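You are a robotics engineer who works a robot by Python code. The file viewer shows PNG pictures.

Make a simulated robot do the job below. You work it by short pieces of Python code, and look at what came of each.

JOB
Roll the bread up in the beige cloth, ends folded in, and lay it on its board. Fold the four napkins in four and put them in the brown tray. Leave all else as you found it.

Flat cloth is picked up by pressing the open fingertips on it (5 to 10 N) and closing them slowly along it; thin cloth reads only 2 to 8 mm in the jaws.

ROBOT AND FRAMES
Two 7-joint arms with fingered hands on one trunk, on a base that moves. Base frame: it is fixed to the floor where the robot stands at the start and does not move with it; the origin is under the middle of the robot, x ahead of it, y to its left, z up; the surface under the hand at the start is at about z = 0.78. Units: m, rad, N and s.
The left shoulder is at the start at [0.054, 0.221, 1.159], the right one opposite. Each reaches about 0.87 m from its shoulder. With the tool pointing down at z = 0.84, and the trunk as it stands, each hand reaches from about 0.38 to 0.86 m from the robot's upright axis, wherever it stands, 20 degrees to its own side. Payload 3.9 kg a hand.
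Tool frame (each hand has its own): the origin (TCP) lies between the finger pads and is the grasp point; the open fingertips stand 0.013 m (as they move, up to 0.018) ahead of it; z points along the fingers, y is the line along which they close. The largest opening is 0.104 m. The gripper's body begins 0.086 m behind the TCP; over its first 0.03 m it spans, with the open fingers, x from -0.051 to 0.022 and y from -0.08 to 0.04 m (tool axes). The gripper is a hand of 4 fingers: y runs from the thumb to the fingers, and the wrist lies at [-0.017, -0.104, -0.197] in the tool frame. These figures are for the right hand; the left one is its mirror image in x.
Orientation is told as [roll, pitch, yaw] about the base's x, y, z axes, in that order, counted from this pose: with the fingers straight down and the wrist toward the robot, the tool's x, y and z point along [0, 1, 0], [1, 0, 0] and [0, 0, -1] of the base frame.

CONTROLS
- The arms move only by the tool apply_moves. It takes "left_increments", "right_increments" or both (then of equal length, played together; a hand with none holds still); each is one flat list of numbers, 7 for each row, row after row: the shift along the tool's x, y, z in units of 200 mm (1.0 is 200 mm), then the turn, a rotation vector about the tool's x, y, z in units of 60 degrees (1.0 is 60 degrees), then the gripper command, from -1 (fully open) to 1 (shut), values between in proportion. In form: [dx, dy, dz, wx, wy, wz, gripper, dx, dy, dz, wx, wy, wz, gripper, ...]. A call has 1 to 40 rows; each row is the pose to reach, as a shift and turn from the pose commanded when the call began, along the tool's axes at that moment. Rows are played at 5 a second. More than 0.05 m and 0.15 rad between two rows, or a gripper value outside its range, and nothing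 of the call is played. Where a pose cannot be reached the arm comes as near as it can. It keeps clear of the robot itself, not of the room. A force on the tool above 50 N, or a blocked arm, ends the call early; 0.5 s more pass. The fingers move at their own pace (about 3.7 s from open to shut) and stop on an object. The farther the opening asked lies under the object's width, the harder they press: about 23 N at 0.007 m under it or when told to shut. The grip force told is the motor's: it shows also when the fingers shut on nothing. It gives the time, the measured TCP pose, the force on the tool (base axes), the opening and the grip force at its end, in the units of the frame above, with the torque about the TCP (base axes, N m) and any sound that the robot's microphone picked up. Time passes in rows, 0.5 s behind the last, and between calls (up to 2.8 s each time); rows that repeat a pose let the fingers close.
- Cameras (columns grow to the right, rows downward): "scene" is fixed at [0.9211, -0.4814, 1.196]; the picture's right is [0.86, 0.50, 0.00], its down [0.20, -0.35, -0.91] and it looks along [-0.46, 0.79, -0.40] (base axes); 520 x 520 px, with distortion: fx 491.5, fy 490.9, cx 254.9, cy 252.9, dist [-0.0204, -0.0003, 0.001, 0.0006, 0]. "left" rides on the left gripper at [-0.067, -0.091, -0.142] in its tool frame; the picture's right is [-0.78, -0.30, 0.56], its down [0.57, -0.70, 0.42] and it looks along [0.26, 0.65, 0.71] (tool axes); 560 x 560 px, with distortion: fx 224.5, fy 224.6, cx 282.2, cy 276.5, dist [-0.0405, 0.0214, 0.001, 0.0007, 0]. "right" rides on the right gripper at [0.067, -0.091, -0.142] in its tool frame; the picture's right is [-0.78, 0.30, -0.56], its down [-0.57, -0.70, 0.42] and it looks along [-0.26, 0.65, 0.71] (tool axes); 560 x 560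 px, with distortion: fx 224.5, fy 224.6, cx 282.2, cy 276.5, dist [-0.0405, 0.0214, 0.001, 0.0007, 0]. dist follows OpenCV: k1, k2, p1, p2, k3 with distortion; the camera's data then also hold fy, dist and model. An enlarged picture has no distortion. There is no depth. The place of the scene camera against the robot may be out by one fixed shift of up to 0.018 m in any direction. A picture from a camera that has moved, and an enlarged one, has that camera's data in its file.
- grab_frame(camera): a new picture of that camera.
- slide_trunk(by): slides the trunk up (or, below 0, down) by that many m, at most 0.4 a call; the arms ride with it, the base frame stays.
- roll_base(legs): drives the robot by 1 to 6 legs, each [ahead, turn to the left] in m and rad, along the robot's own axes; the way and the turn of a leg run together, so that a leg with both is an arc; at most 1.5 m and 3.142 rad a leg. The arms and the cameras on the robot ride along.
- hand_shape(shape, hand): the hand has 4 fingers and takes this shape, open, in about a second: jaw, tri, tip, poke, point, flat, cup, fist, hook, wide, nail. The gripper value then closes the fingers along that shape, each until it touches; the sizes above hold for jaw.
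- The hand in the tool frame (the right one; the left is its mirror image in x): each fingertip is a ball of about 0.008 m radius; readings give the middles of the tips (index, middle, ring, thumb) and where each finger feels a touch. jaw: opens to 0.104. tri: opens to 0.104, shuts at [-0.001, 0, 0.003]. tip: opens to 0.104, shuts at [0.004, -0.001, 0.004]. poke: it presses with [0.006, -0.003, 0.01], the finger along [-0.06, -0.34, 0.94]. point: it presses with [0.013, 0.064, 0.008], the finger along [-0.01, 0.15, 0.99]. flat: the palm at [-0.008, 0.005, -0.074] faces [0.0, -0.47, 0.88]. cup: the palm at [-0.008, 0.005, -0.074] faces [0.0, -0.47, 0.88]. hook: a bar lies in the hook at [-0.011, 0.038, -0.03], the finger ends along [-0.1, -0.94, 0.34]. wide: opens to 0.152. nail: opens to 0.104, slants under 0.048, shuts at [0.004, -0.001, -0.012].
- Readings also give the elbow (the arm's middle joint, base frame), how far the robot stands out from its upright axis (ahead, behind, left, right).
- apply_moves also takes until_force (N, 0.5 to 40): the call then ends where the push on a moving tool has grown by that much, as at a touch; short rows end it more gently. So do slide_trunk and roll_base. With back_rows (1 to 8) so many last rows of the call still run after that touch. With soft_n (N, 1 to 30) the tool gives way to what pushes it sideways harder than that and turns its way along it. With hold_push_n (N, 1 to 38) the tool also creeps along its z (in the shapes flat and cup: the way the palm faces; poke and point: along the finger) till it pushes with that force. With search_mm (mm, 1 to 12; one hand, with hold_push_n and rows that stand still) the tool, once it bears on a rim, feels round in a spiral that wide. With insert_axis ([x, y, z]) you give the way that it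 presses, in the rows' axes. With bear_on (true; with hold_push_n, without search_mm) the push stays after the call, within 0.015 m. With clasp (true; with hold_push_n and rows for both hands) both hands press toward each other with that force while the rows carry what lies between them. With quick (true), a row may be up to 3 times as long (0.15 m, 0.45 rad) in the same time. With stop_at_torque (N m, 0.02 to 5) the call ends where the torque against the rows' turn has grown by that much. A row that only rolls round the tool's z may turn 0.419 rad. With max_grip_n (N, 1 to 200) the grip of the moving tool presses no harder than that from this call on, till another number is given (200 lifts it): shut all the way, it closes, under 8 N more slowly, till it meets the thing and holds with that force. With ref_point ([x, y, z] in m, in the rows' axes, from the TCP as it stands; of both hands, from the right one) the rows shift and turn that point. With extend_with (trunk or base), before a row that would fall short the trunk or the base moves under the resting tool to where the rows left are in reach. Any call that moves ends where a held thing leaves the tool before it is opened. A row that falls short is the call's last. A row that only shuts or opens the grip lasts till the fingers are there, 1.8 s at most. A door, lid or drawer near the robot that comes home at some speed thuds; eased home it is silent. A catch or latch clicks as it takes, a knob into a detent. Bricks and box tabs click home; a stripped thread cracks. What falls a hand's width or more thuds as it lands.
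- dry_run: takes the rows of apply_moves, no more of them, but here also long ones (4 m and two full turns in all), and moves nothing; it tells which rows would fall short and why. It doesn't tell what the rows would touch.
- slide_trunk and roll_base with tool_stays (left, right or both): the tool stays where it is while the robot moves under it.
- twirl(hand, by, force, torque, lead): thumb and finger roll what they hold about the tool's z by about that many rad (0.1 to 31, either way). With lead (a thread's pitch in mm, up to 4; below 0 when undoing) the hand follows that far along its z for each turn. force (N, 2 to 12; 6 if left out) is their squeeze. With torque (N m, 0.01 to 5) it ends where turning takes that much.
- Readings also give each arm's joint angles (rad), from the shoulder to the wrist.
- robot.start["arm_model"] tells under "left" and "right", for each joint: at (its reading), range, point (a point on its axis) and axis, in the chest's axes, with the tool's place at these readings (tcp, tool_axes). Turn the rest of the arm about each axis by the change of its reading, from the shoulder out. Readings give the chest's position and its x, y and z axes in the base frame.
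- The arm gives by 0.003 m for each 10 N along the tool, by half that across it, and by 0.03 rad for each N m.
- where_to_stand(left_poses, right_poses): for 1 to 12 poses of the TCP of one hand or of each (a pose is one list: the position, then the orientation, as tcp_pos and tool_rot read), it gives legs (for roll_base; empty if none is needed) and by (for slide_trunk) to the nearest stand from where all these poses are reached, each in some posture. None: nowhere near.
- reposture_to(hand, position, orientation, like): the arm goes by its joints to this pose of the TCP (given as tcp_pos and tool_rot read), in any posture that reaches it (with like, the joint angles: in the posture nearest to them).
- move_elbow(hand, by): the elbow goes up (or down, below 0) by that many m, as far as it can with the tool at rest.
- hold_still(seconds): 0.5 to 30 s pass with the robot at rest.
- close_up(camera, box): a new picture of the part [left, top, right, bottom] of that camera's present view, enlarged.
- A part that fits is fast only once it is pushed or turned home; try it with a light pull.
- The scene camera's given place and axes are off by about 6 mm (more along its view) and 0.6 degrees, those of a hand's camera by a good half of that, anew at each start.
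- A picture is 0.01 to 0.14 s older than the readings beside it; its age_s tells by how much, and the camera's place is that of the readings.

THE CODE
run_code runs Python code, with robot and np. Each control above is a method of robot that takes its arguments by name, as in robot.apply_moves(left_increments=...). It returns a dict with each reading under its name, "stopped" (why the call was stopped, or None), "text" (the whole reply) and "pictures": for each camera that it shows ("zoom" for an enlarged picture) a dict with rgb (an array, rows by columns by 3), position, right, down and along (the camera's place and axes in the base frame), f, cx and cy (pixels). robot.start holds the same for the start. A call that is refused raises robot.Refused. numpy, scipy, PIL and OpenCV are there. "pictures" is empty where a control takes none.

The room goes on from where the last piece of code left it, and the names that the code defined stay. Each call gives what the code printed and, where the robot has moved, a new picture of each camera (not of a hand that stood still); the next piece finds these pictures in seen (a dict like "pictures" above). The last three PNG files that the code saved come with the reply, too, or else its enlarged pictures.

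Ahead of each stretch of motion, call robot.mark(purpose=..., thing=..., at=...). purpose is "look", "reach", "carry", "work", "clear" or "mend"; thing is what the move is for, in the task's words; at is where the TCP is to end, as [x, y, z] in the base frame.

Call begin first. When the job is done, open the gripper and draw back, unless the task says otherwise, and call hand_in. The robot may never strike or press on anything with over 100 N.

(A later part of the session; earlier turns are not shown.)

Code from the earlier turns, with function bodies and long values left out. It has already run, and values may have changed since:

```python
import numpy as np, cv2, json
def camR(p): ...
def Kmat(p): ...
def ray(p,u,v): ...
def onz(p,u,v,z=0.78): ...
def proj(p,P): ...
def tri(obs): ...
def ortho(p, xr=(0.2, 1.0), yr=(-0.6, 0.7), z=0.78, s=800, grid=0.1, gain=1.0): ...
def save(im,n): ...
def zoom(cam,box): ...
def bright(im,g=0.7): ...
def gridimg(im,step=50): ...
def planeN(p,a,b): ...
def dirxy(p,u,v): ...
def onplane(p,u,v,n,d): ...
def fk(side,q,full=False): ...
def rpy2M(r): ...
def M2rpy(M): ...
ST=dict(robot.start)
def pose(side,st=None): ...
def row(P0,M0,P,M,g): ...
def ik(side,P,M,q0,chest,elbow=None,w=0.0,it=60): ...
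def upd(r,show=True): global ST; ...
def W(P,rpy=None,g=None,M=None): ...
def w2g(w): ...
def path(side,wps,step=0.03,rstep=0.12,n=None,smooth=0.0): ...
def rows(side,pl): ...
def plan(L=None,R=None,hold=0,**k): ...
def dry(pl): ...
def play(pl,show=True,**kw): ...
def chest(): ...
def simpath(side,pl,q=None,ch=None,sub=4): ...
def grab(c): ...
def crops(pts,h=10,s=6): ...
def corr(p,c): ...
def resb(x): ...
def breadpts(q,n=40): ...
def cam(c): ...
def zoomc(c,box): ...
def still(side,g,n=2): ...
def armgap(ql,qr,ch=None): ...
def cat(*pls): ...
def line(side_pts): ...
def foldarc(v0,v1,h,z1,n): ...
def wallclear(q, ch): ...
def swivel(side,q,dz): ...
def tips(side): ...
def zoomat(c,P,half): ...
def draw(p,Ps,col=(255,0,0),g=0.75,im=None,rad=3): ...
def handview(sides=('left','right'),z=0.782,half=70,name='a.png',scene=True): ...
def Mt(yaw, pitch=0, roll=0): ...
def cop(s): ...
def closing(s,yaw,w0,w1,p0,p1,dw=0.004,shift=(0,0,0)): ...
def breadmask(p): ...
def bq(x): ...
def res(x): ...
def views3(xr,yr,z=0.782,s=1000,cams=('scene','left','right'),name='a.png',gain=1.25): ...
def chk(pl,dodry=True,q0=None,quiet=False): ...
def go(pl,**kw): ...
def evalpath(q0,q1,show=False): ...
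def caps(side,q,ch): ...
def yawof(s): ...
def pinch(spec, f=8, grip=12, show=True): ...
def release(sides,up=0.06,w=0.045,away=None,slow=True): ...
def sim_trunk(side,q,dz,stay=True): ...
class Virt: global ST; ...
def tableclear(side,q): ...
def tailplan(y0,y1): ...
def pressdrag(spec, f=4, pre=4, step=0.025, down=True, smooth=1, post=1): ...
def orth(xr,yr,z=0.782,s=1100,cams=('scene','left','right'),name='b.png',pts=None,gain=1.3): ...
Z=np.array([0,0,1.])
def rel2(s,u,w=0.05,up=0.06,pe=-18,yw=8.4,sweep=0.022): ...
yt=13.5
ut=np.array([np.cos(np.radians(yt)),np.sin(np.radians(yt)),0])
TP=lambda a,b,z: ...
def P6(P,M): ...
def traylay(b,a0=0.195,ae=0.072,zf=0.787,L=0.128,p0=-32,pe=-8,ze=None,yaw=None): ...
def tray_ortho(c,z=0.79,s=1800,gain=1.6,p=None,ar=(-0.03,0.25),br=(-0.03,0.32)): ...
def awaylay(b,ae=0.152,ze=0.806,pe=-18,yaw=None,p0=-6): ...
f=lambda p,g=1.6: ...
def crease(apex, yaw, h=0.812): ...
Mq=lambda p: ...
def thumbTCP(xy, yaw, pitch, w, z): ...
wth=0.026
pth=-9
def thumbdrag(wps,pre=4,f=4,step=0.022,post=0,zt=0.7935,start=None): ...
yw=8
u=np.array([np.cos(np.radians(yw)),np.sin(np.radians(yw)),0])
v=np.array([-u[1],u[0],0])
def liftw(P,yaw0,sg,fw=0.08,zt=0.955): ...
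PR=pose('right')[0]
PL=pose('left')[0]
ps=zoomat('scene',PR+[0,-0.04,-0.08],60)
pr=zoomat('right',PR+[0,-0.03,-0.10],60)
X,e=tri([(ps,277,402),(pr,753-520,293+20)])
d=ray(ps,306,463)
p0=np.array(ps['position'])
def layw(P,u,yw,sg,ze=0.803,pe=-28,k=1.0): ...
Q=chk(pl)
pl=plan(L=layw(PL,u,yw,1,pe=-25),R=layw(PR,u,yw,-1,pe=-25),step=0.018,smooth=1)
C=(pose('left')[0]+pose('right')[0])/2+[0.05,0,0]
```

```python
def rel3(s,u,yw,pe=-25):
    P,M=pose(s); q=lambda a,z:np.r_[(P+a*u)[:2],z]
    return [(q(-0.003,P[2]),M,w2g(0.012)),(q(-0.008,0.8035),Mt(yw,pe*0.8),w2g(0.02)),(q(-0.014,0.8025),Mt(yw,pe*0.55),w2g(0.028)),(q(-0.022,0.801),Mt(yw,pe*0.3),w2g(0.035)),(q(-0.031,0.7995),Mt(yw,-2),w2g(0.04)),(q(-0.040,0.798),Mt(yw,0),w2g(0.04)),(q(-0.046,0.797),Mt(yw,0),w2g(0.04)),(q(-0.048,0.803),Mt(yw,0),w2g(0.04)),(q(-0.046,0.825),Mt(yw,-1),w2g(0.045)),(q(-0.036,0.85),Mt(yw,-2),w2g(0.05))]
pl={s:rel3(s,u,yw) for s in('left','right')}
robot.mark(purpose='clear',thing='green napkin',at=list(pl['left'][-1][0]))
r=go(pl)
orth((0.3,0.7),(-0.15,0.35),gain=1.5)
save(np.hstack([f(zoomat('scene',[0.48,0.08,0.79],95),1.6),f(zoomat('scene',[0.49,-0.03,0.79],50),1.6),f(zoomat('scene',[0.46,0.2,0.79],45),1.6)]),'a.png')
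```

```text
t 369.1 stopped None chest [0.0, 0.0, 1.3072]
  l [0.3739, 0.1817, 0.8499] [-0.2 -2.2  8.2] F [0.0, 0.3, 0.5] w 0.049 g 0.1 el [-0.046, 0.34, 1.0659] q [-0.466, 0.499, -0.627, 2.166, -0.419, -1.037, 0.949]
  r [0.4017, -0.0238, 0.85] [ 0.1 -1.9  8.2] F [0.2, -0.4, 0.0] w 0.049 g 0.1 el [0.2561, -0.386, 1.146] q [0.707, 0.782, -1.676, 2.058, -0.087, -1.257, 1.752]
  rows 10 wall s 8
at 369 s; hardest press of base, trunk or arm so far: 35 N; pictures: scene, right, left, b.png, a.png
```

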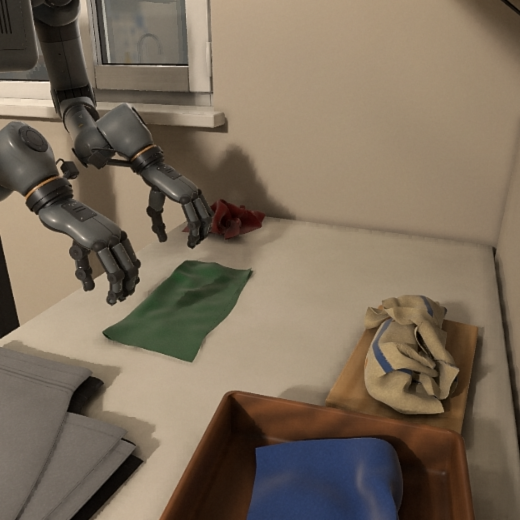

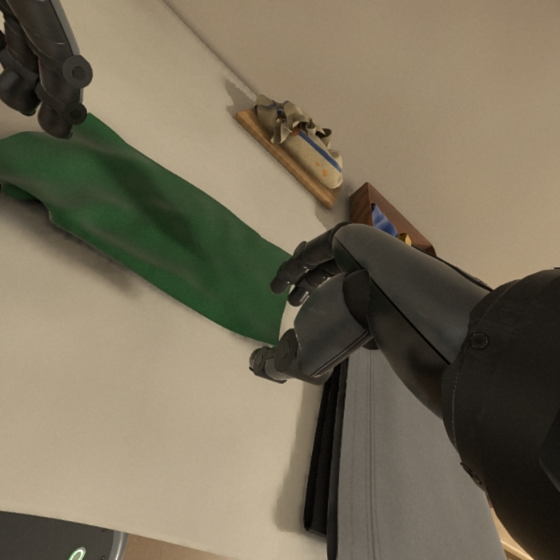

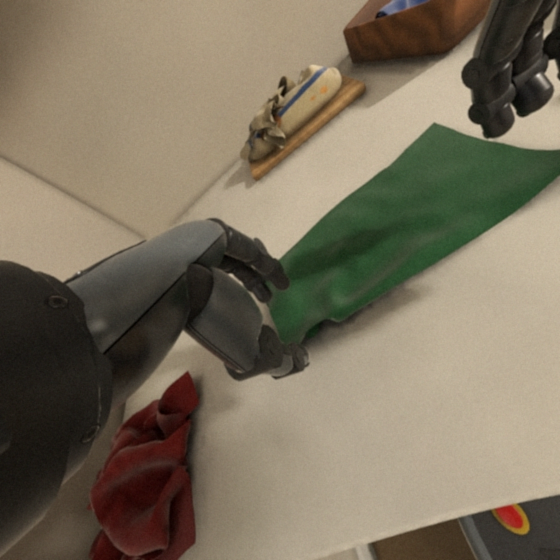

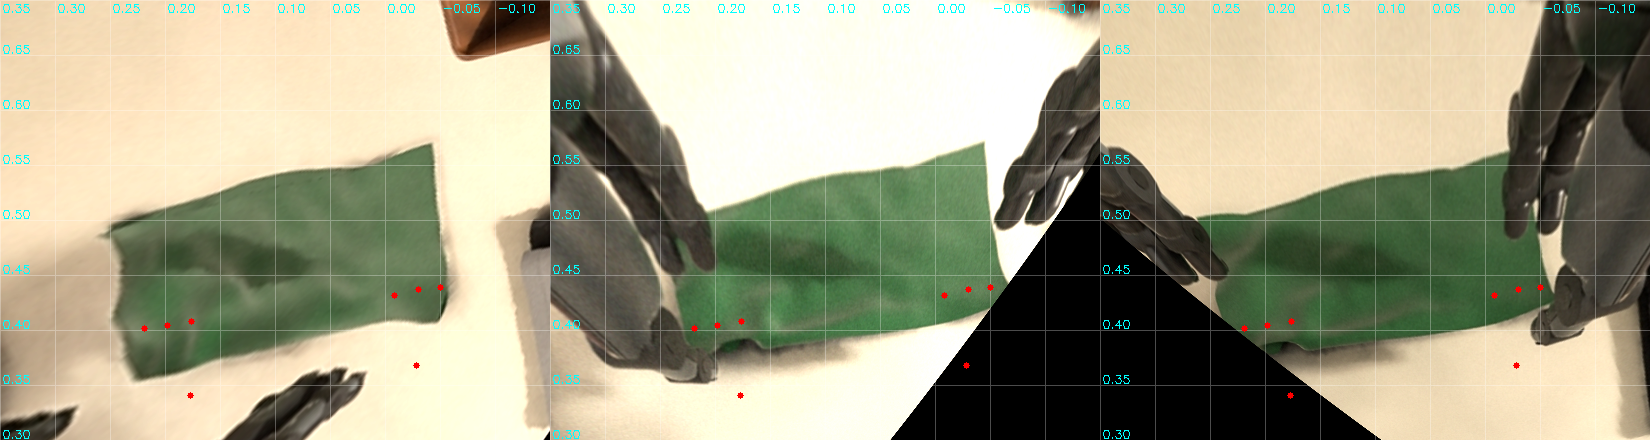

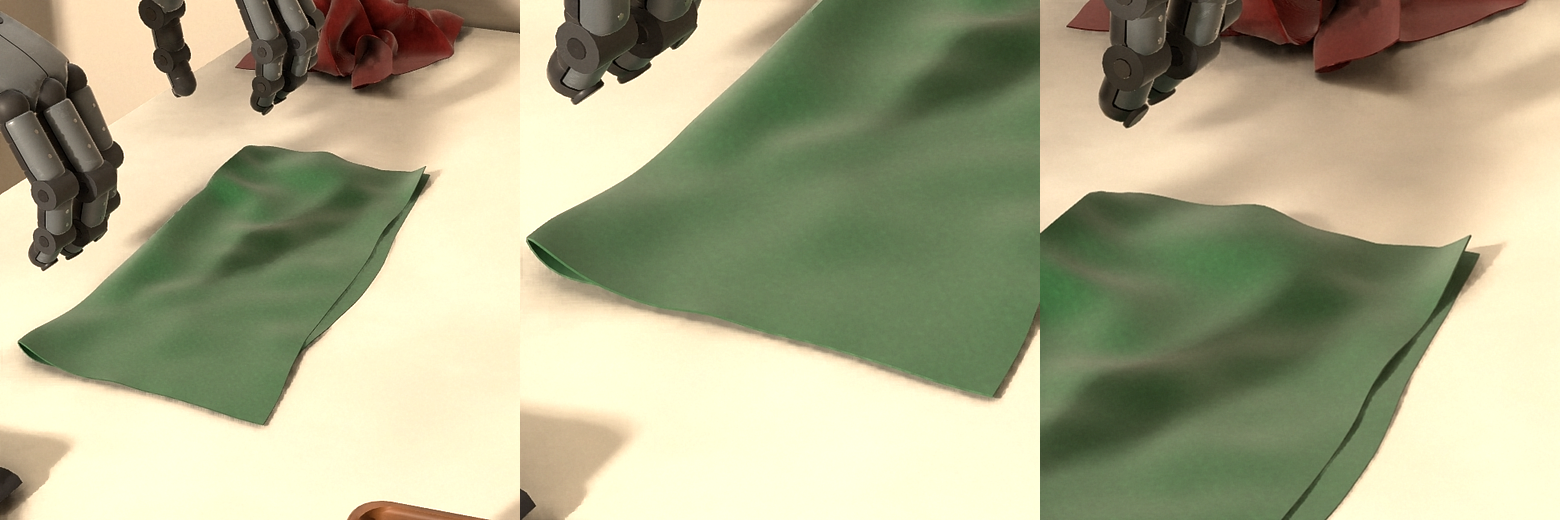

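```python
C2=np.array([0.458,0.091,0.0]); y2=100.5; g2=w2g(0.06)
PL,ML=pose('left'); PR,MR=pose('right')
plA=plan(L=[W([0.47,0.24,0.89],M=Mt(22,-6),g=0.6),W([0.69,0.37,0.96],M=Mt(34,-12),g=0.8)],R=[W([0.43,0.02,0.865],M=Mt(48,-3)),W(C2+0.85*Z,M=Mt(y2-8,-1),g=g2),W(C2+0.809*Z,M=Mt(y2,-0.6))],smooth=1)
Q=chk(plA)
robot.mark(purpose='reach',thing='green napkin, middle for the second fold',at=list(C2+0.809*Z))
r=go(plA)
orth((0.3,0.7),(-0.15,0.35),cams=('scene','right'),gain=1.5)
```

```text
left err 0.0000 margin [0.73 0.81 1.98 0.36 2.46 0.78 2.02] elbow [0.22  0.33  1.079] q [ 0.41  0.45 -0.25  1.39 -0.15 -1.14  0.97] wall,sill [0.082 0.031]
  right err 0.0000 margin [1.47 0.68 0.22 0.46 2.37 0.85 1.32] elbow [ 0.375 -0.206  1.269] q [ 1.47  0.28 -2.35  1.31  0.48  0.33  0.89] 
  gap (0.043, 8, 8) row 1 of 14
  dry: every row is in reach
t 372.5 stopped None chest [-0.0006, -0.0002, 1.3076]
  l [0.6902, 0.3694, 0.9603] [  0.1 -12.1  34. ] F [0.2, 0.1, 0.7] w 0.0108 g 0.1 el [0.2201, 0.3281, 1.0789] q [0.414, 0.44, -0.243, 1.382, -0.157, -1.138, 0.967]
  r [0.4585, 0.0902, 0.8102] [ -0.3  -0.4 100.2] F [0.0, -0.3, 0.1] w 0.059 g 0.0 el [0.376, -0.2059, 1.2719] q [1.478, 0.278, -2.354, 1.325, 0.508, 0.318, 0.873]
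  rows 14 wall s 4
at 373 s; hardest press of base, trunk or arm so far: 35 N; pictures: scene, right, left, b.png
```

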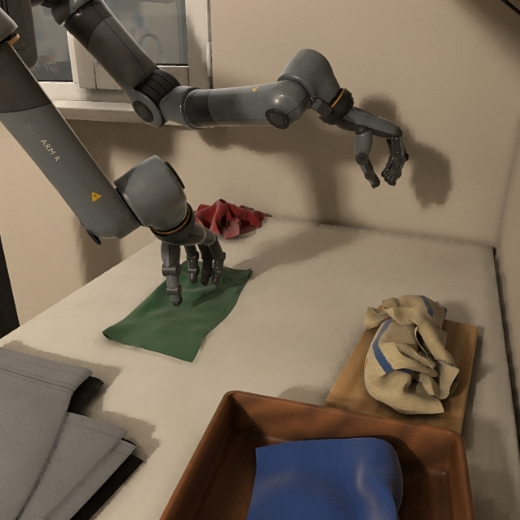

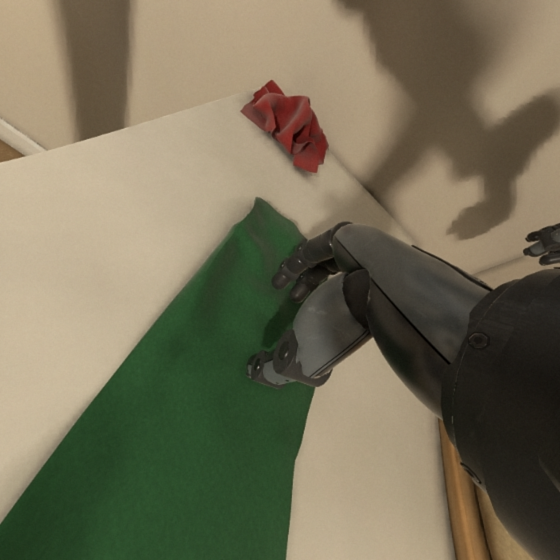

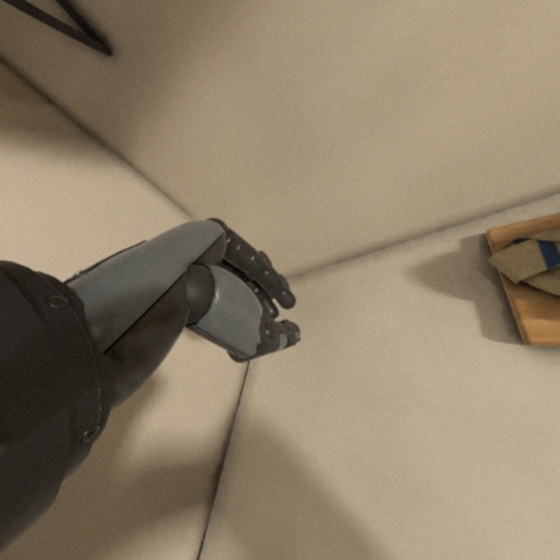

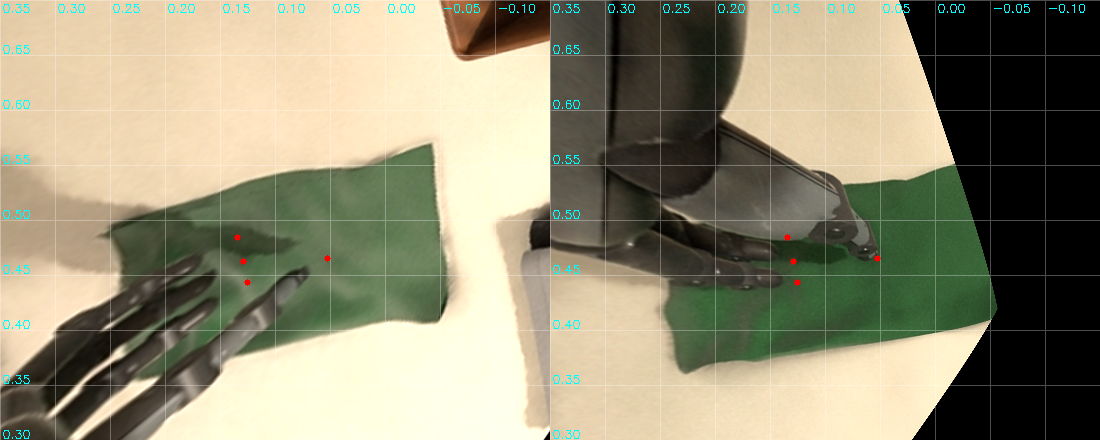

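```python
robot.mark(purpose='work',thing='green napkin: pinch for the second fold',at=[0.457,0.093,0.794])
r=pinch({'right':dict(off=(-0.001,0.003),yaw=y2,z=0.7975)},f=8,grip=12)
orth((0.3,0.7),(-0.15,0.35),cams=('scene','right'),gain=1.5)
handview(('right',))
```

```text
t 376.8 stopped None chest [-0.0006, 0.0002, 1.3076]
  l [0.6899, 0.3694, 0.9599] [  0.  -12.2  34. ] F [0.2, 0.2, 0.7] w 0.0108 g 0.0 el [0.2201, 0.3281, 1.0789] q [0.412, 0.44, -0.243, 1.384, -0.159, -1.136, 0.967]
  r [0.4576, 0.0956, 0.7898] [ -0.2  -2.6 100.7] F [0.5, 0.8, 7.0] w 0.0155 g 12.0 el [0.37, -0.2052, 1.2459] q [1.396, 0.25, -2.34, 1.23, 0.508, 0.36, 0.831]
  rows 19 wall s 17
right cop [0.0042 0.0061] [[0.0073, 0.0106, 0.0023], [-0.0106, 0.0149, 0.0033], [-0.0301, 0.0103, -0.001], [0.0014, -0.0075, -0.0001]]
at 377 s; hardest press of base, trunk or arm so far: 35 N; pictures: scene, right, b.png, a.png
```

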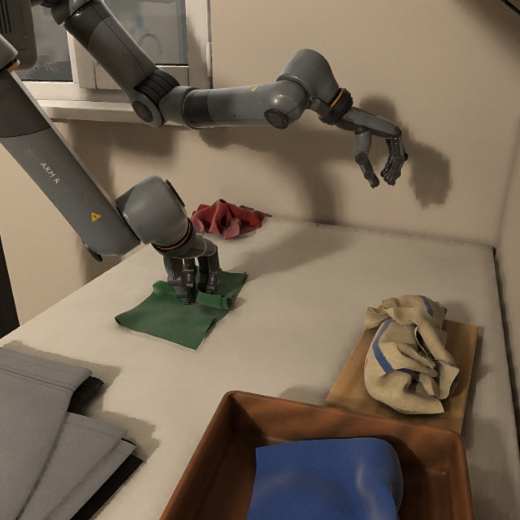

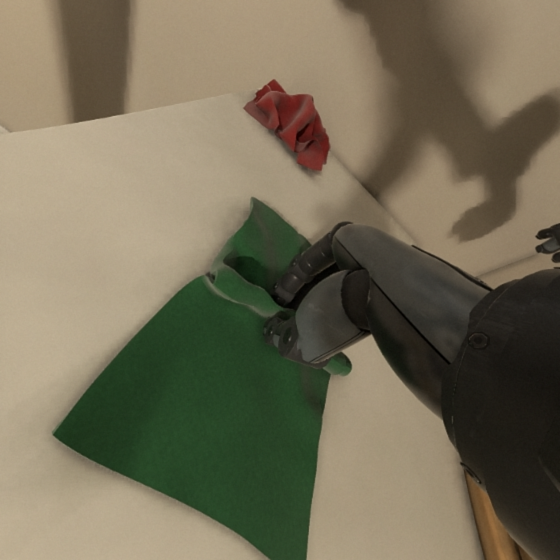

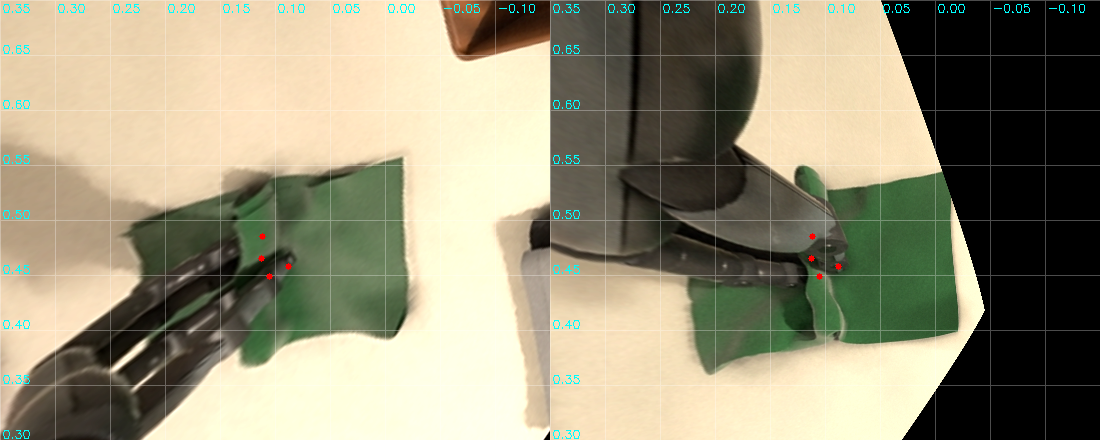

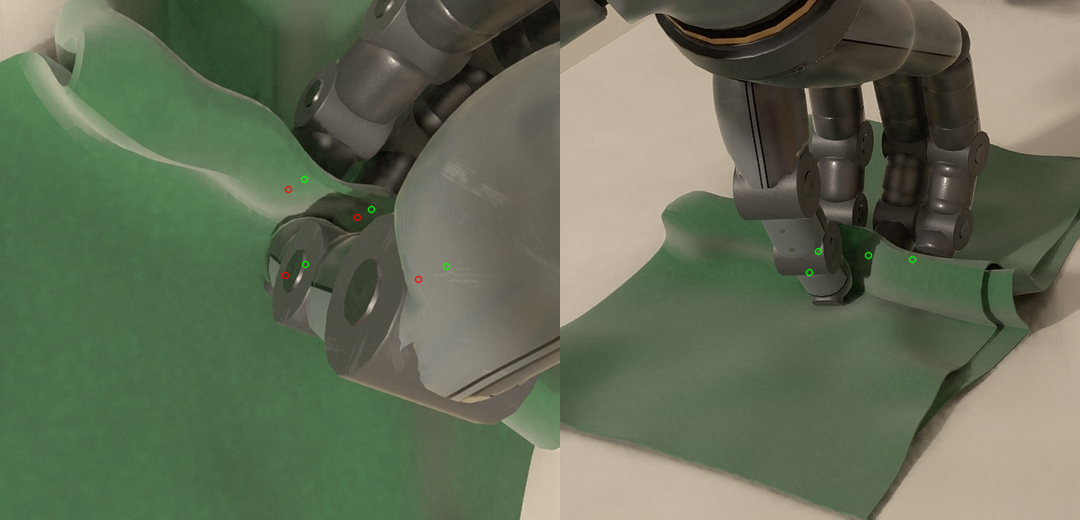

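```python
PR,MR=pose('right'); b1=0.08
robot.mark(purpose='carry',thing='green napkin to the brown tray',at=list(TP(0.135,b1,0.825)))
pl=plan(R=[W(PR+0.02*Z),W(PR+0.115*Z),W([0.47,0.075,0.96],M=Mt(86,-4)),W([0.53,-0.01,0.98],M=Mt(52,-5)),W(TP(-0.05,b1,0.985),M=Mt(yt,-5))],step=0.022,rstep=0.1,smooth=1)
chk(pl)
r=go(pl,max_grip_n=16)
print(ST['right_fingertips'])
C=pose('right')[0]-[0,0,0.07]
save(np.hstack([f(zoomat('scene',C,120)),f(zoomat('right',C,110))[20:540]]),'a.png')
ql,qr=ST['left_joint angles'],ST['right_joint angles']
for dz in(-0.05,-0.1,-0.15,-0.2):
    q_=sim_trunk('left',ql,dz)
    with Virt(dz,q_,sim_trunk('right',qr,dz)):
        print(dz,wallclear(q_,chest()),tableclear('left',q_),np.round(ST['right_joint angles'],2))
```

```text
right err 0.0000 margin [1.24 0.69 0.24 0.54 2.27 1.57 1.6 ] elbow [ 0.291 -0.427  1.344] q [ 1.41  1.18 -1.93  1.74  0.59 -0.43  1.41] 
  gap (0.11, 2, 5) row 7 of 25
  dry: every row is in reach
t 382.6 stopped None chest [0.0002, 0.0004, 1.309]
  l [0.6904, 0.3693, 0.9593] [  0.1 -12.1  34. ] F [0.2, 0.2, 0.6] w 0.0108 g 0.1 el [0.2199, 0.3281, 1.0801] q [0.41, 0.438, -0.243, 1.381, -0.161, -1.134, 0.97]
  r [0.658, -0.2131, 0.9821] [-0.1 -4.6 13.3] F [0.1, 0.0, -0.4] w 0.0059 g 15.6 el [0.2911, -0.4282, 1.341] q [1.389, 1.178, -1.902, 1.737, 0.607, -0.447, 1.381]
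  rows 25 wall s 32
[[0.0085, 0.009, 0.0028], [-0.0109, 0.0114, 0.0038], [-0.0303, 0.0048, 0.0001], [-0.0004, -0.0061, 0.0007]]
-0.05 (0.115, 0.061) 0.176 [ 1.53  1.24 -1.95  1.82  0.77 -0.48  1.28]
-0.1 (0.113, 0.058) 0.137 [ 1.67  1.29 -1.97  1.89  0.95 -0.52  1.16]
-0.15 (0.113, 0.061) 0.102 [ 1.79  1.34 -1.97  1.92  1.14 -0.58  1.03]
-0.2 (0.113, 0.072) 0.071 [ 1.9   1.36 -1.95  1.92  1.31 -0.65  0.9 ]
at 383 s; hardest press of base, trunk or arm so far: 35 N; pictures: scene, right, a.png
```

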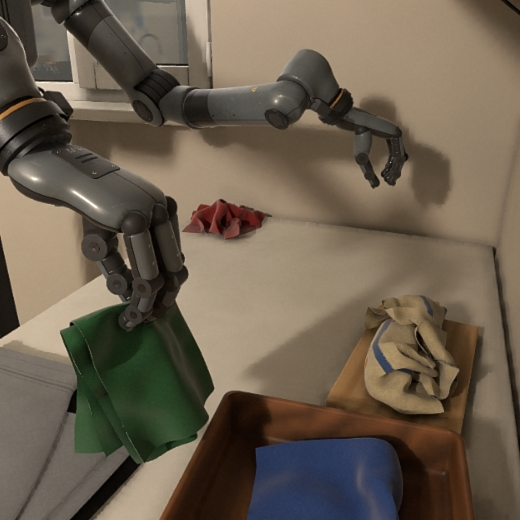

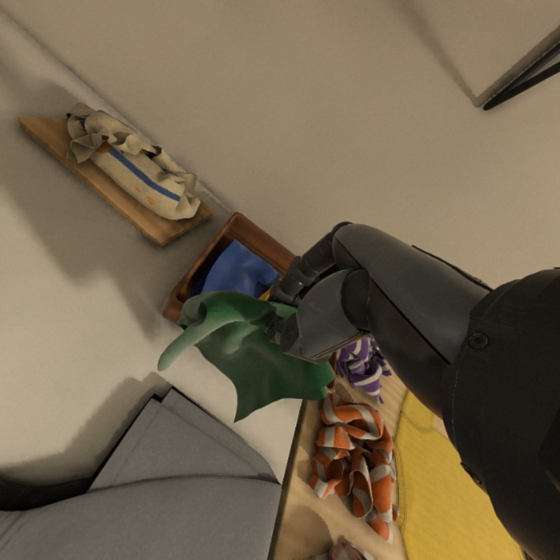

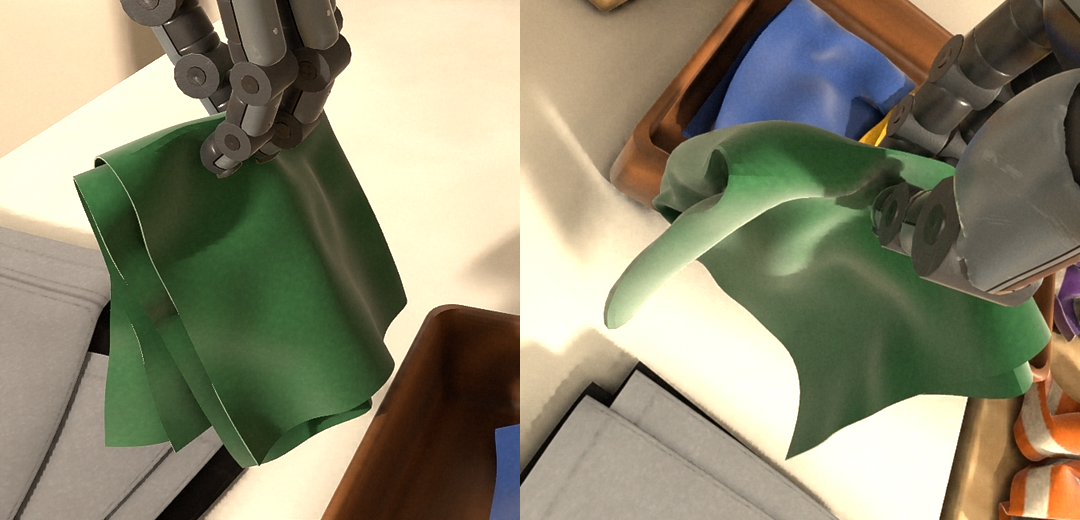

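```python
r=robot.slide_trunk(by=-0.19,tool_stays='both'); upd(r)
pl=plan(R=[W(TP(-0.062,b1,0.965),M=Mt(yt,-4)),W(TP(-0.058,b1,0.938),M=Mt(yt,-4)),W(TP(-0.01,b1,0.928),M=Mt(yt,-4)),W(TP(0.045,b1,0.912),M=Mt(yt,-6))],step=0.014,rstep=0.07,smooth=1)
r=go(pl)
C=pose('right')[0]+[-0.03,0,-0.05]
save(np.hstack([f(zoomat('scene',C,120)),f(zoomat('right',C,130))[20:540]]),'a.png')
save(tray_ortho('right',0.85,ar=(-0.1,0.25),br=(-0.05,0.33)),'b.png')
```

```text
t 389.7 stopped None chest [0.0001, 0.0001, 1.1202]
  l [0.6904, 0.369, 0.9597] [  0.  -12.1  34.2] F [0.2, 0.7, 0.4] w 0.0108 g 0.0 el [0.2728, 0.344, 0.942] q [0.632, 0.536, -0.143, 1.604, 0.012, -1.541, 0.787]
  r [0.658, -0.2136, 0.9817] [-0.3 -4.5 13.3] F [0.4, -0.1, -0.4] w 0.0059 g 16.4 el [0.2509, -0.4299, 1.257] q [1.899, 1.354, -1.986, 1.923, 1.276, -0.625, 0.937]
t 392.5 stopped None chest [-0.0002, -0.0002, 1.1176]
  l [0.6901, 0.369, 0.9596] [  0.  -12.1  34.2] F [0.0, 0.6, 0.9] w 0.0108 g 0.1 el [0.274, 0.344, 0.9398] q [0.635, 0.536, -0.143, 1.604, 0.014, -1.545, 0.785]
  r [0.7505, -0.1884, 0.912] [ 0.4 -6.3 13.5] F [-0.1, -0.3, -0.1] w 0.0058 g 15.4 el [0.3271, -0.3689, 1.211] q [1.712, 1.005, -1.965, 1.487, 1.307, -0.457, 0.909]
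  rows 11 wall s 14
at 393 s; hardest press of base, trunk or arm so far: 35 N; pictures: scene, right, a.png, b.png
```

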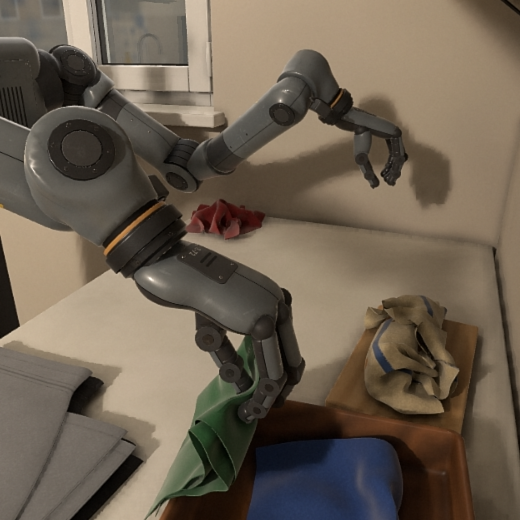

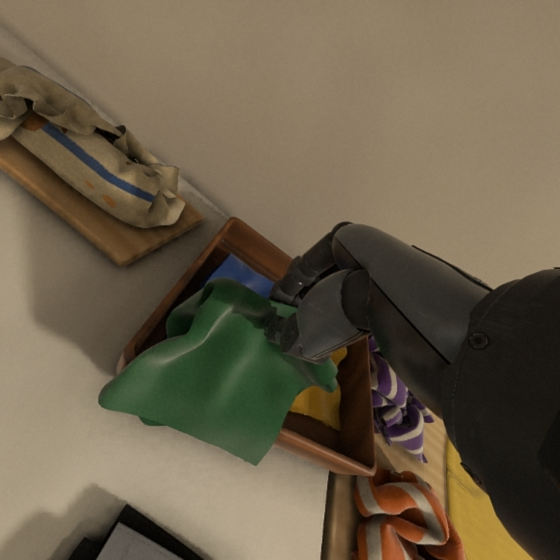

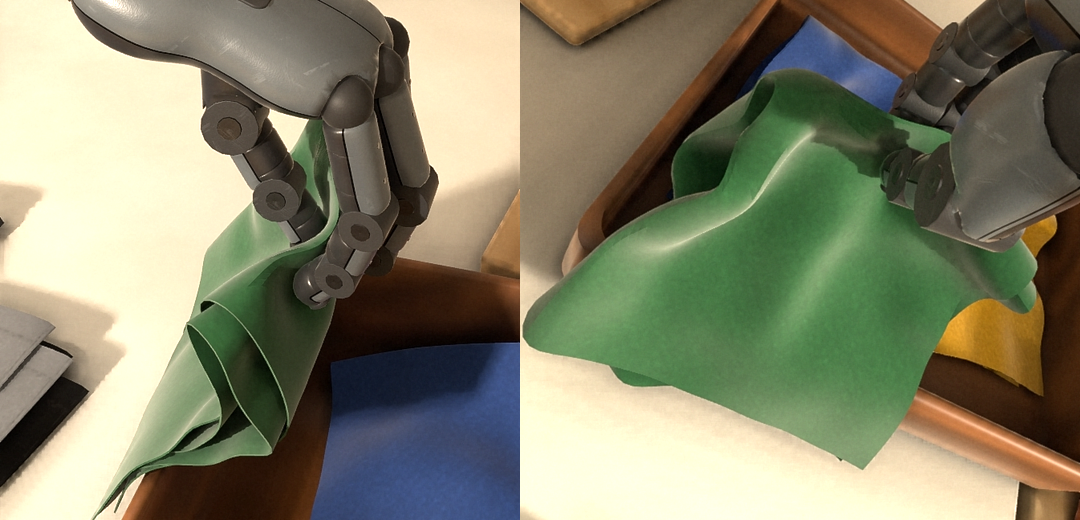

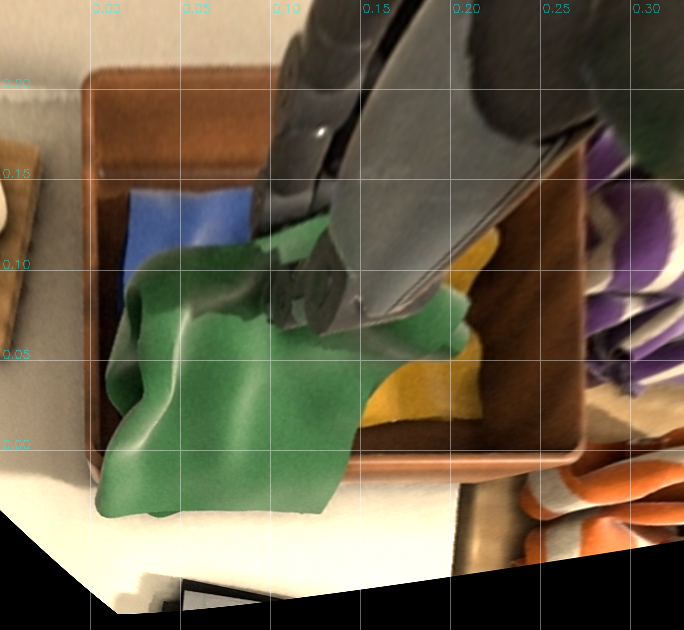

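```python
b1=0.092
pl=plan(R=[W(TP(0.085,0.088,0.895),M=Mt(yt,-9)),W(TP(0.122,b1,0.868),M=Mt(yt,-12)),W(TP(0.138,b1,0.843),M=Mt(yt,-14)),W(TP(0.141,b1,0.827),M=Mt(yt,-15))],step=0.013,rstep=0.06,smooth=1)
r=go(pl)
C=pose('right')[0]+[-0.05,0,0]
save(np.hstack([f(zoomc('scene',[220,300,440,520])),f(zoomat('right',C,170))[20:540]]),'a.png')
save(tray_ortho('right',0.797),'b.png')
```

```text
t 395.8 stopped None chest [0.0003, -0.0001, 1.1181]
  l [0.6905, 0.3689, 0.9592] [  0.  -12.1  34.2] F [0.4, 0.4, 0.6] w 0.0108 g 0.2 el [0.274, 0.3439, 0.9409] q [0.635, 0.536, -0.143, 1.604, 0.012, -1.545, 0.785]
  r [0.8464, -0.1785, 0.8273] [ -0.2 -15.   13.8] F [0.2, -0.1, 0.5] w 0.0058 g 15.9 el [0.3721, -0.2801, 1.1051] q [1.436, 0.572, -1.887, 0.787, 1.471, -0.23, 0.632]
  rows 11 wall s 25
at 396 s; hardest press of base, trunk or arm so far: 35 N; pictures: scene, right, a.png, b.png
```

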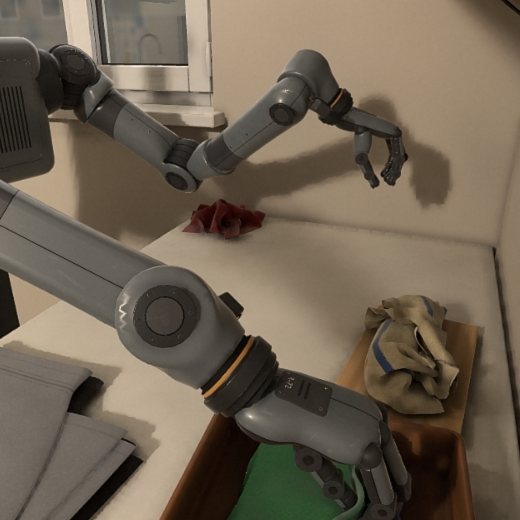

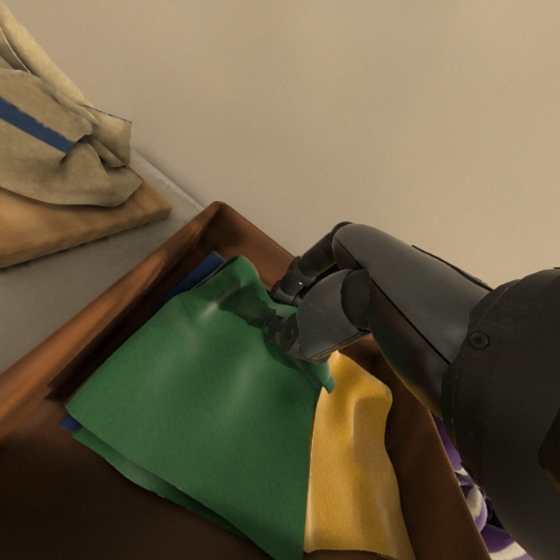

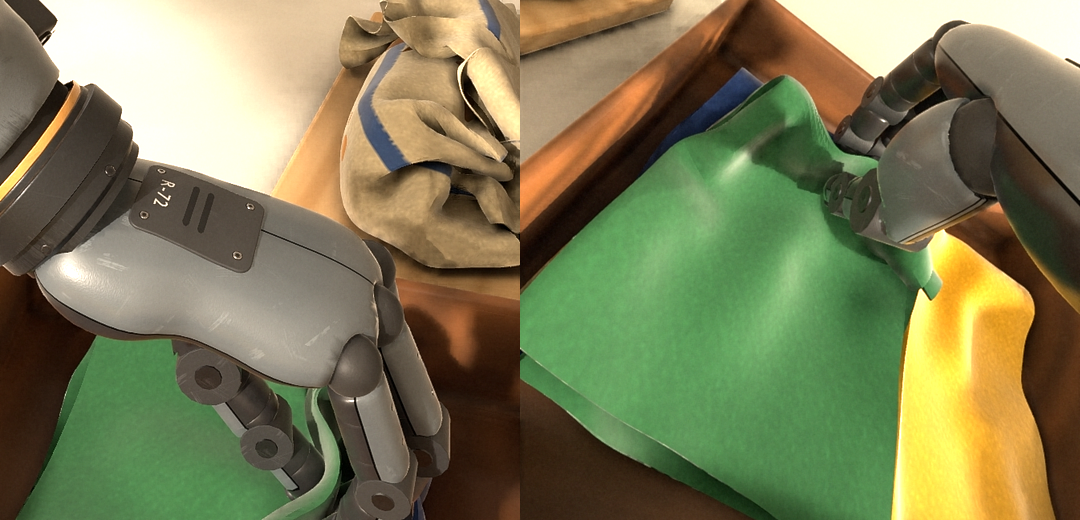

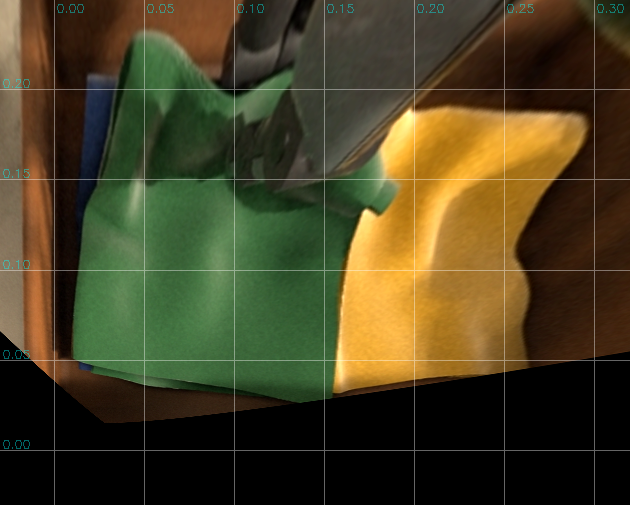

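```python
P,M=pose('right')
pl={'right':[(P+0.003*ut,Mq(-16),w2g(0.014)),(P+0.008*ut,Mq(-18),w2g(0.022)),(P+0.013*ut+0.001*Z,Mq(-21),w2g(0.028)),(P+0.018*ut+0.003*Z,Mq(-24),w2g(0.03)),(P+0.023*ut+0.007*Z,Mq(-27),w2g(0.03)),(P+0.028*ut+0.016*Z,Mq(-29),w2g(0.03)),(P+0.028*ut+0.036*Z,Mq(-28),w2g(0.03)),(P+0.012*ut+0.06*Z,Mq(-24),w2g(0.03)),(P-0.012*ut+0.085*Z,Mq(-18),w2g(0.03)),(P-0.04*ut+0.105*Z,Mq(-12),w2g(0.03))]}
Q=chk(pl)
robot.mark(purpose='clear',thing='green napkin in the tray',at=list(pl['right'][-1][0]))
if Q['ok']:
    r=go(pl)
    save(np.hstack([f(zoomc('scene',[250,320,450,520])),f(zoomat('right',TP(0.11,0.12,0.79),110))[20:540]]),'a.png')
    save(tray_ortho('right',0.80),'b.png')
```

```text
right err 0.0000 margin [1.35 0.92 0.66 0.6  1.43 1.57 1.92] elbow [ 0.347 -0.347  1.184] q [ 1.62  0.89 -1.82  1.24  1.35 -0.44  0.76] 
  gap (0.319, 0, 0) row 9 of 10
  dry: every row is in reach
t 399.5 stopped None chest [0.0005, -0.0, 1.1183]
  l [0.6907, 0.3689, 0.9591] [  0.  -12.1  34.2] F [0.2, 0.5, 0.7] w 0.0108 g 0.1 el [0.274, 0.3439, 0.9409] q [0.634, 0.536, -0.143, 1.604, 0.012, -1.543, 0.785]
  r [0.8077, -0.1871, 0.9322] [  0.  -11.8  13.5] F [0.2, -0.2, -0.1] w 0.0294 g 0.0 el [0.348, -0.34, 1.1949] q [1.674, 0.874, -1.918, 1.234, 1.407, -0.398, 0.773]
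  rows 10 wall s 14
at 400 s; hardest press of base, trunk or arm so far: 35 N; pictures: scene, right, a.png, b.png
```

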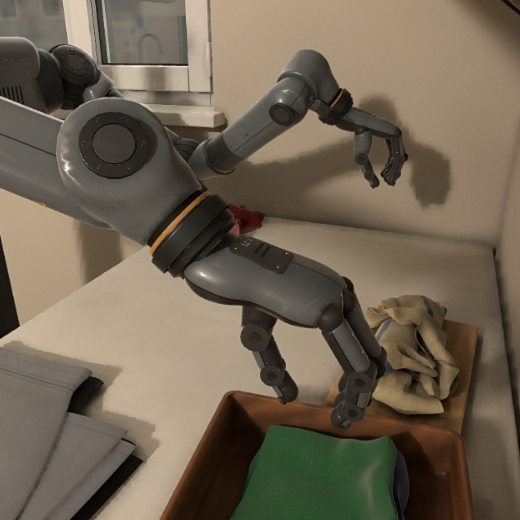

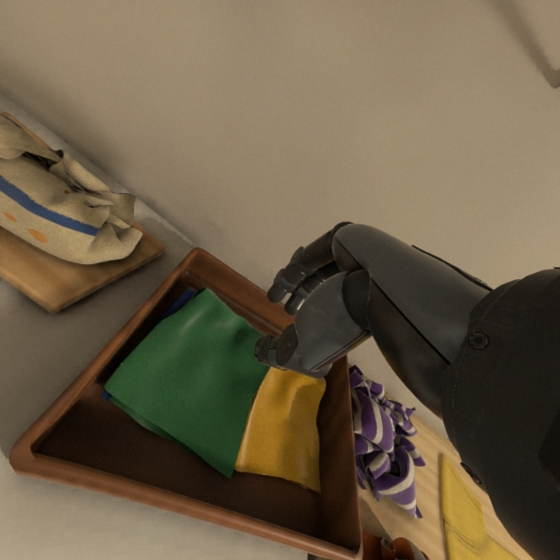

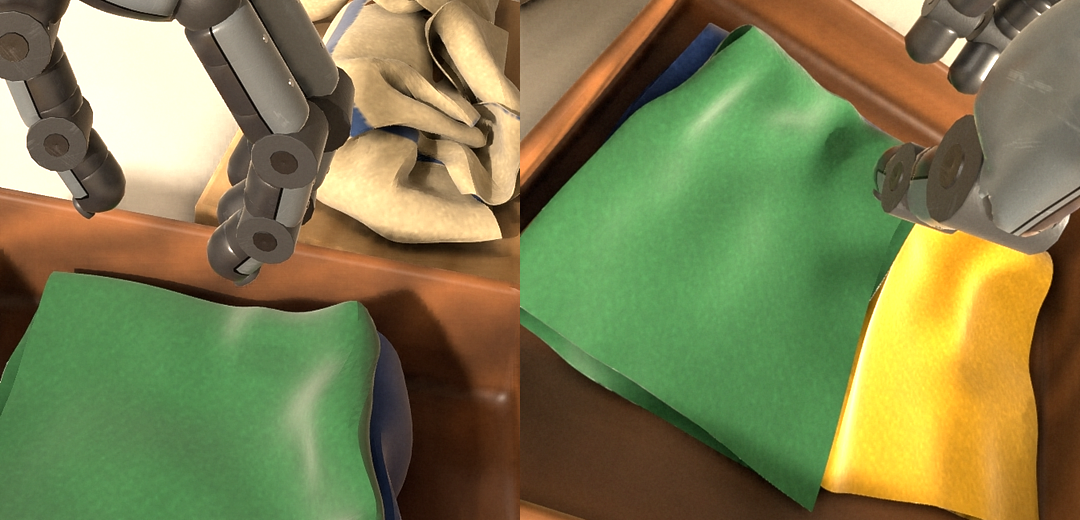

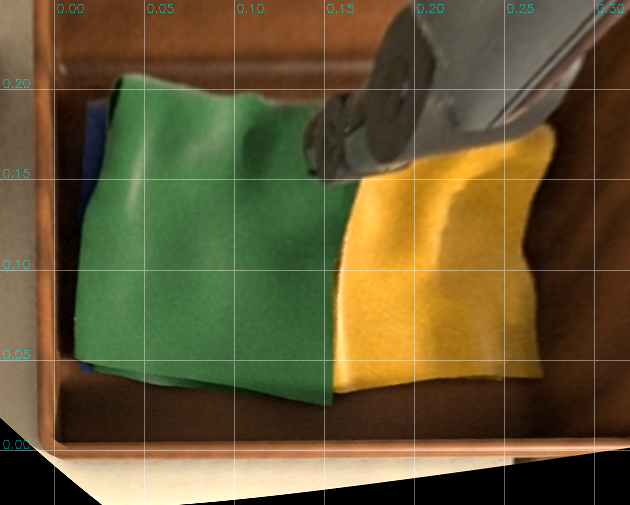

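```python
robot.mark(purpose='clear',thing='brown tray',at=[0.60,-0.16,0.97])
pl=plan(R=[W([0.72,-0.18,0.96],M=Mt(16,-10),g=0.6),W([0.60,-0.16,0.97],M=Mt(24,-8),g=0.8)],smooth=1)
r=go(pl)
ql,qr=ST['left_joint angles'],ST['right_joint angles']; ok=True
for dz in(0.06,0.12,0.18,0.225):
    q_=sim_trunk('left',ql,dz); c_=wallclear(q_,chest()+[0,0,dz]); print(dz,c_,q_.round(2),sim_trunk('right',qr,dz).round(2)); ok&=c_[1]>0.03
if ok:
    robot.mark(purpose='reach',thing='red napkin, free corner',at=[0.39,0.385,0.82])
    r=robot.slide_trunk(by=0.22,tool_stays='both'); upd(r)
pg=zoomat('scene',[0.31,0.42,0.80],50); pg2=zoomat('scene',[0.36,0.39,0.80],25)
save(np.hstack([f(pg,1.9),f(pg2,1.9)]),'a.png')
save(ortho(pg,xr=(0.15,0.5),yr=(0.25,0.65),z=0.783,s=1400,grid=0.05,gain=1.6),'b.png')
```

```text
t 402.2 stopped None chest [0.0004, -0.0, 1.1186]
  l [0.6905, 0.3689, 0.9592] [  0.  -12.1  34.2] F [0.3, 0.7, 0.5] w 0.0108 g 0.1 el [0.273, 0.344, 0.941] q [0.634, 0.536, -0.143, 1.604, 0.012, -1.543, 0.785]
  r [0.6002, -0.1601, 0.9697] [-0.1 -8.3 23.7] F [0.3, -0.3, -0.1] w 0.0094 g 0.0 el [0.229, -0.4489, 1.2451] q [1.847, 1.454, -1.96, 2.164, 1.03, -0.557, 1.038]
  rows 8 wall s 3
0.06 (0.11, 0.056) [ 0.54  0.51 -0.17  1.57 -0.03 -1.43  0.84] [ 1.67  1.4  -1.95  2.12  0.75 -0.5   1.22]
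0.12 (0.112, 0.057) [ 0.47  0.48 -0.21  1.51 -0.08 -1.3   0.9 ] [ 1.48  1.33 -1.91  2.04  0.5  -0.47  1.37]
0.18 (0.116, 0.067) [ 0.42  0.46 -0.25  1.4  -0.14 -1.16  0.97] [ 1.29  1.25 -1.84  1.92  0.29 -0.44  1.49]
0.225 (0.122, 0.087) [ 0.4   0.43 -0.28  1.3  -0.19 -1.05  1.03] [ 1.15  1.17 -1.79  1.81  0.15 -0.42  1.55]
t 406.0 stopped None chest [0.0001, 0.0, 1.3371]
  l [0.6905, 0.3687, 0.9589] [  0.  -12.1  33.9] F [0.2, 0.5, 0.5] w 0.0108 g 0.0 el [0.2171, 0.327, 1.106] q [0.401, 0.436, -0.276, 1.314, -0.18, -1.065, 1.021]
  r [0.6003, -0.1599, 0.9692] [ 0.1 -8.4 23.7] F [0.0, -0.3, 0.0] w 0.0095 g 0.0 el [0.2759, -0.4411, 1.327] q [1.173, 1.182, -1.801, 1.826, 0.161, -0.414, 1.559]
at 406 s; hardest press of base, trunk or arm so far: 35 N; pictures: scene, right, a.png, b.png
```

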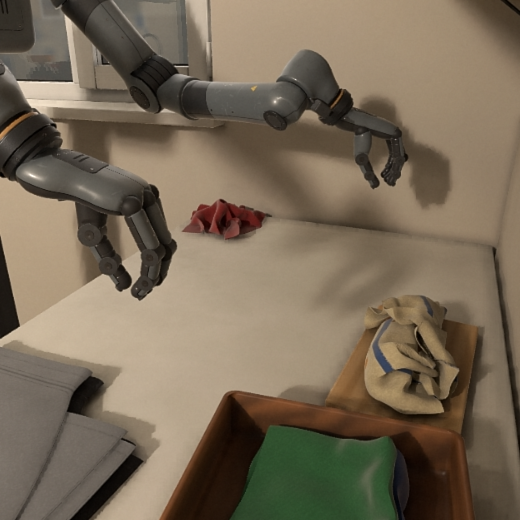

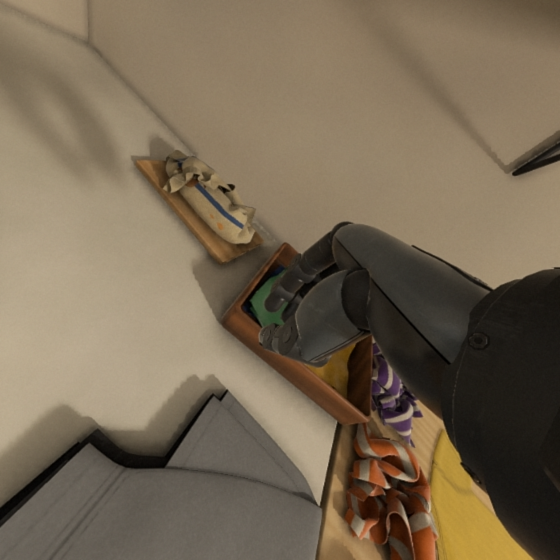

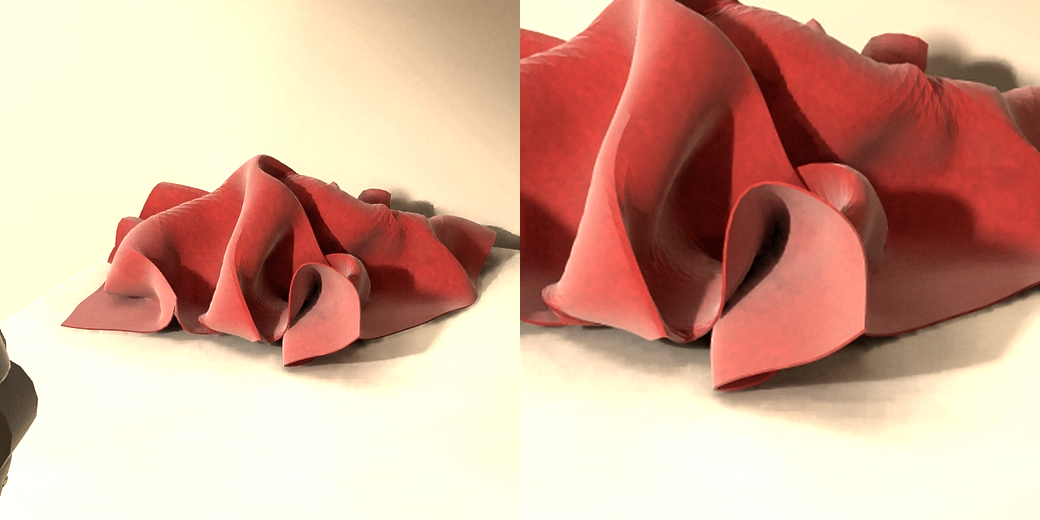

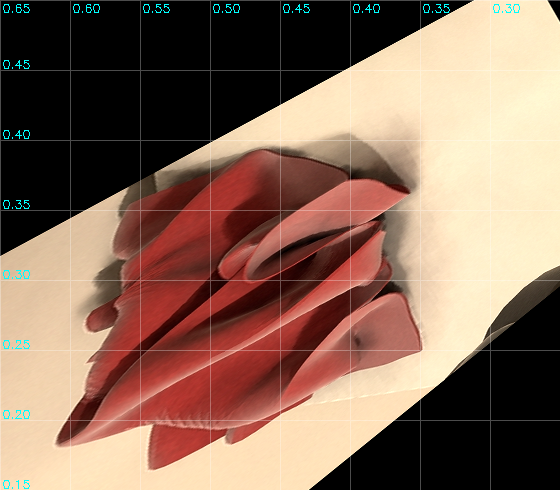

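```python
best=None
for yl in(25,35,45):
    A=thumbTCP((0.378,0.372),yl,pth,wth,0.835)
    pl=plan(L=[W([0.52,0.35,0.91],M=Mt((yl+34)/2,-10),g=w2g(wth)),W(A+0.02*Z,M=Mt(yl,pth)),W(A)],smooth=1)
    o=simpath('left',pl['left']+[(A-0.04*Z,Mt(yl,pth),0)],sub=2); c_=np.min([wallclear(x[0],chest()) for x in o],0); print(yl,c_,o[-1][0].round(2),o[-1][2][3].round(3))
    if best is None and c_[1]>0.045: best=pl
r=go(best)
handview(('left',),half=110)
pz=zoomat('left',[0.36,0.39,0.79],100)
save(np.hstack([ortho(pz,xr=(0.25,0.45),yr=(0.3,0.5),z=0.786,s=2600,grid=0.02,gain=1.8),f(pz,1.8)[20:540]]),'b.png')
```

```text
25 [0.061 0.029] [-0.51  0.44 -0.22  1.76 -0.45 -0.6   1.1 ] [-0.056  0.332  1.097]
35 [0.077 0.037] [-0.49  0.4  -0.24  1.75 -0.55 -0.74  1.28] [-0.051  0.322  1.09 ]
45 [0.091 0.046] [-0.46  0.37 -0.26  1.74 -0.61 -0.89  1.43] [-0.042  0.315  1.084]
t 408.9 stopped None chest [0.0003, -0.0001, 1.3382]
  l [0.3915, 0.3863, 0.842] [ 0.  -9.  44.9] F [0.2, 0.6, 0.5] w 0.0253 g 0.0 el [-0.0521, 0.3182, 1.091] q [-0.501, 0.386, -0.237, 1.888, -0.548, -0.969, 1.332]
  r [0.6, -0.1598, 0.9697] [ 0.2 -8.4 23.7] F [0.1, -0.1, -0.3] w 0.0095 g 0.1 el [0.276, -0.4411, 1.3281] q [1.169, 1.183, -1.799, 1.827, 0.159, -0.415, 1.56]
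  rows 12 wall s 3
at 409 s; hardest press of base, trunk or arm so far: 35 N; pictures: scene, left, a.png, b.png
```

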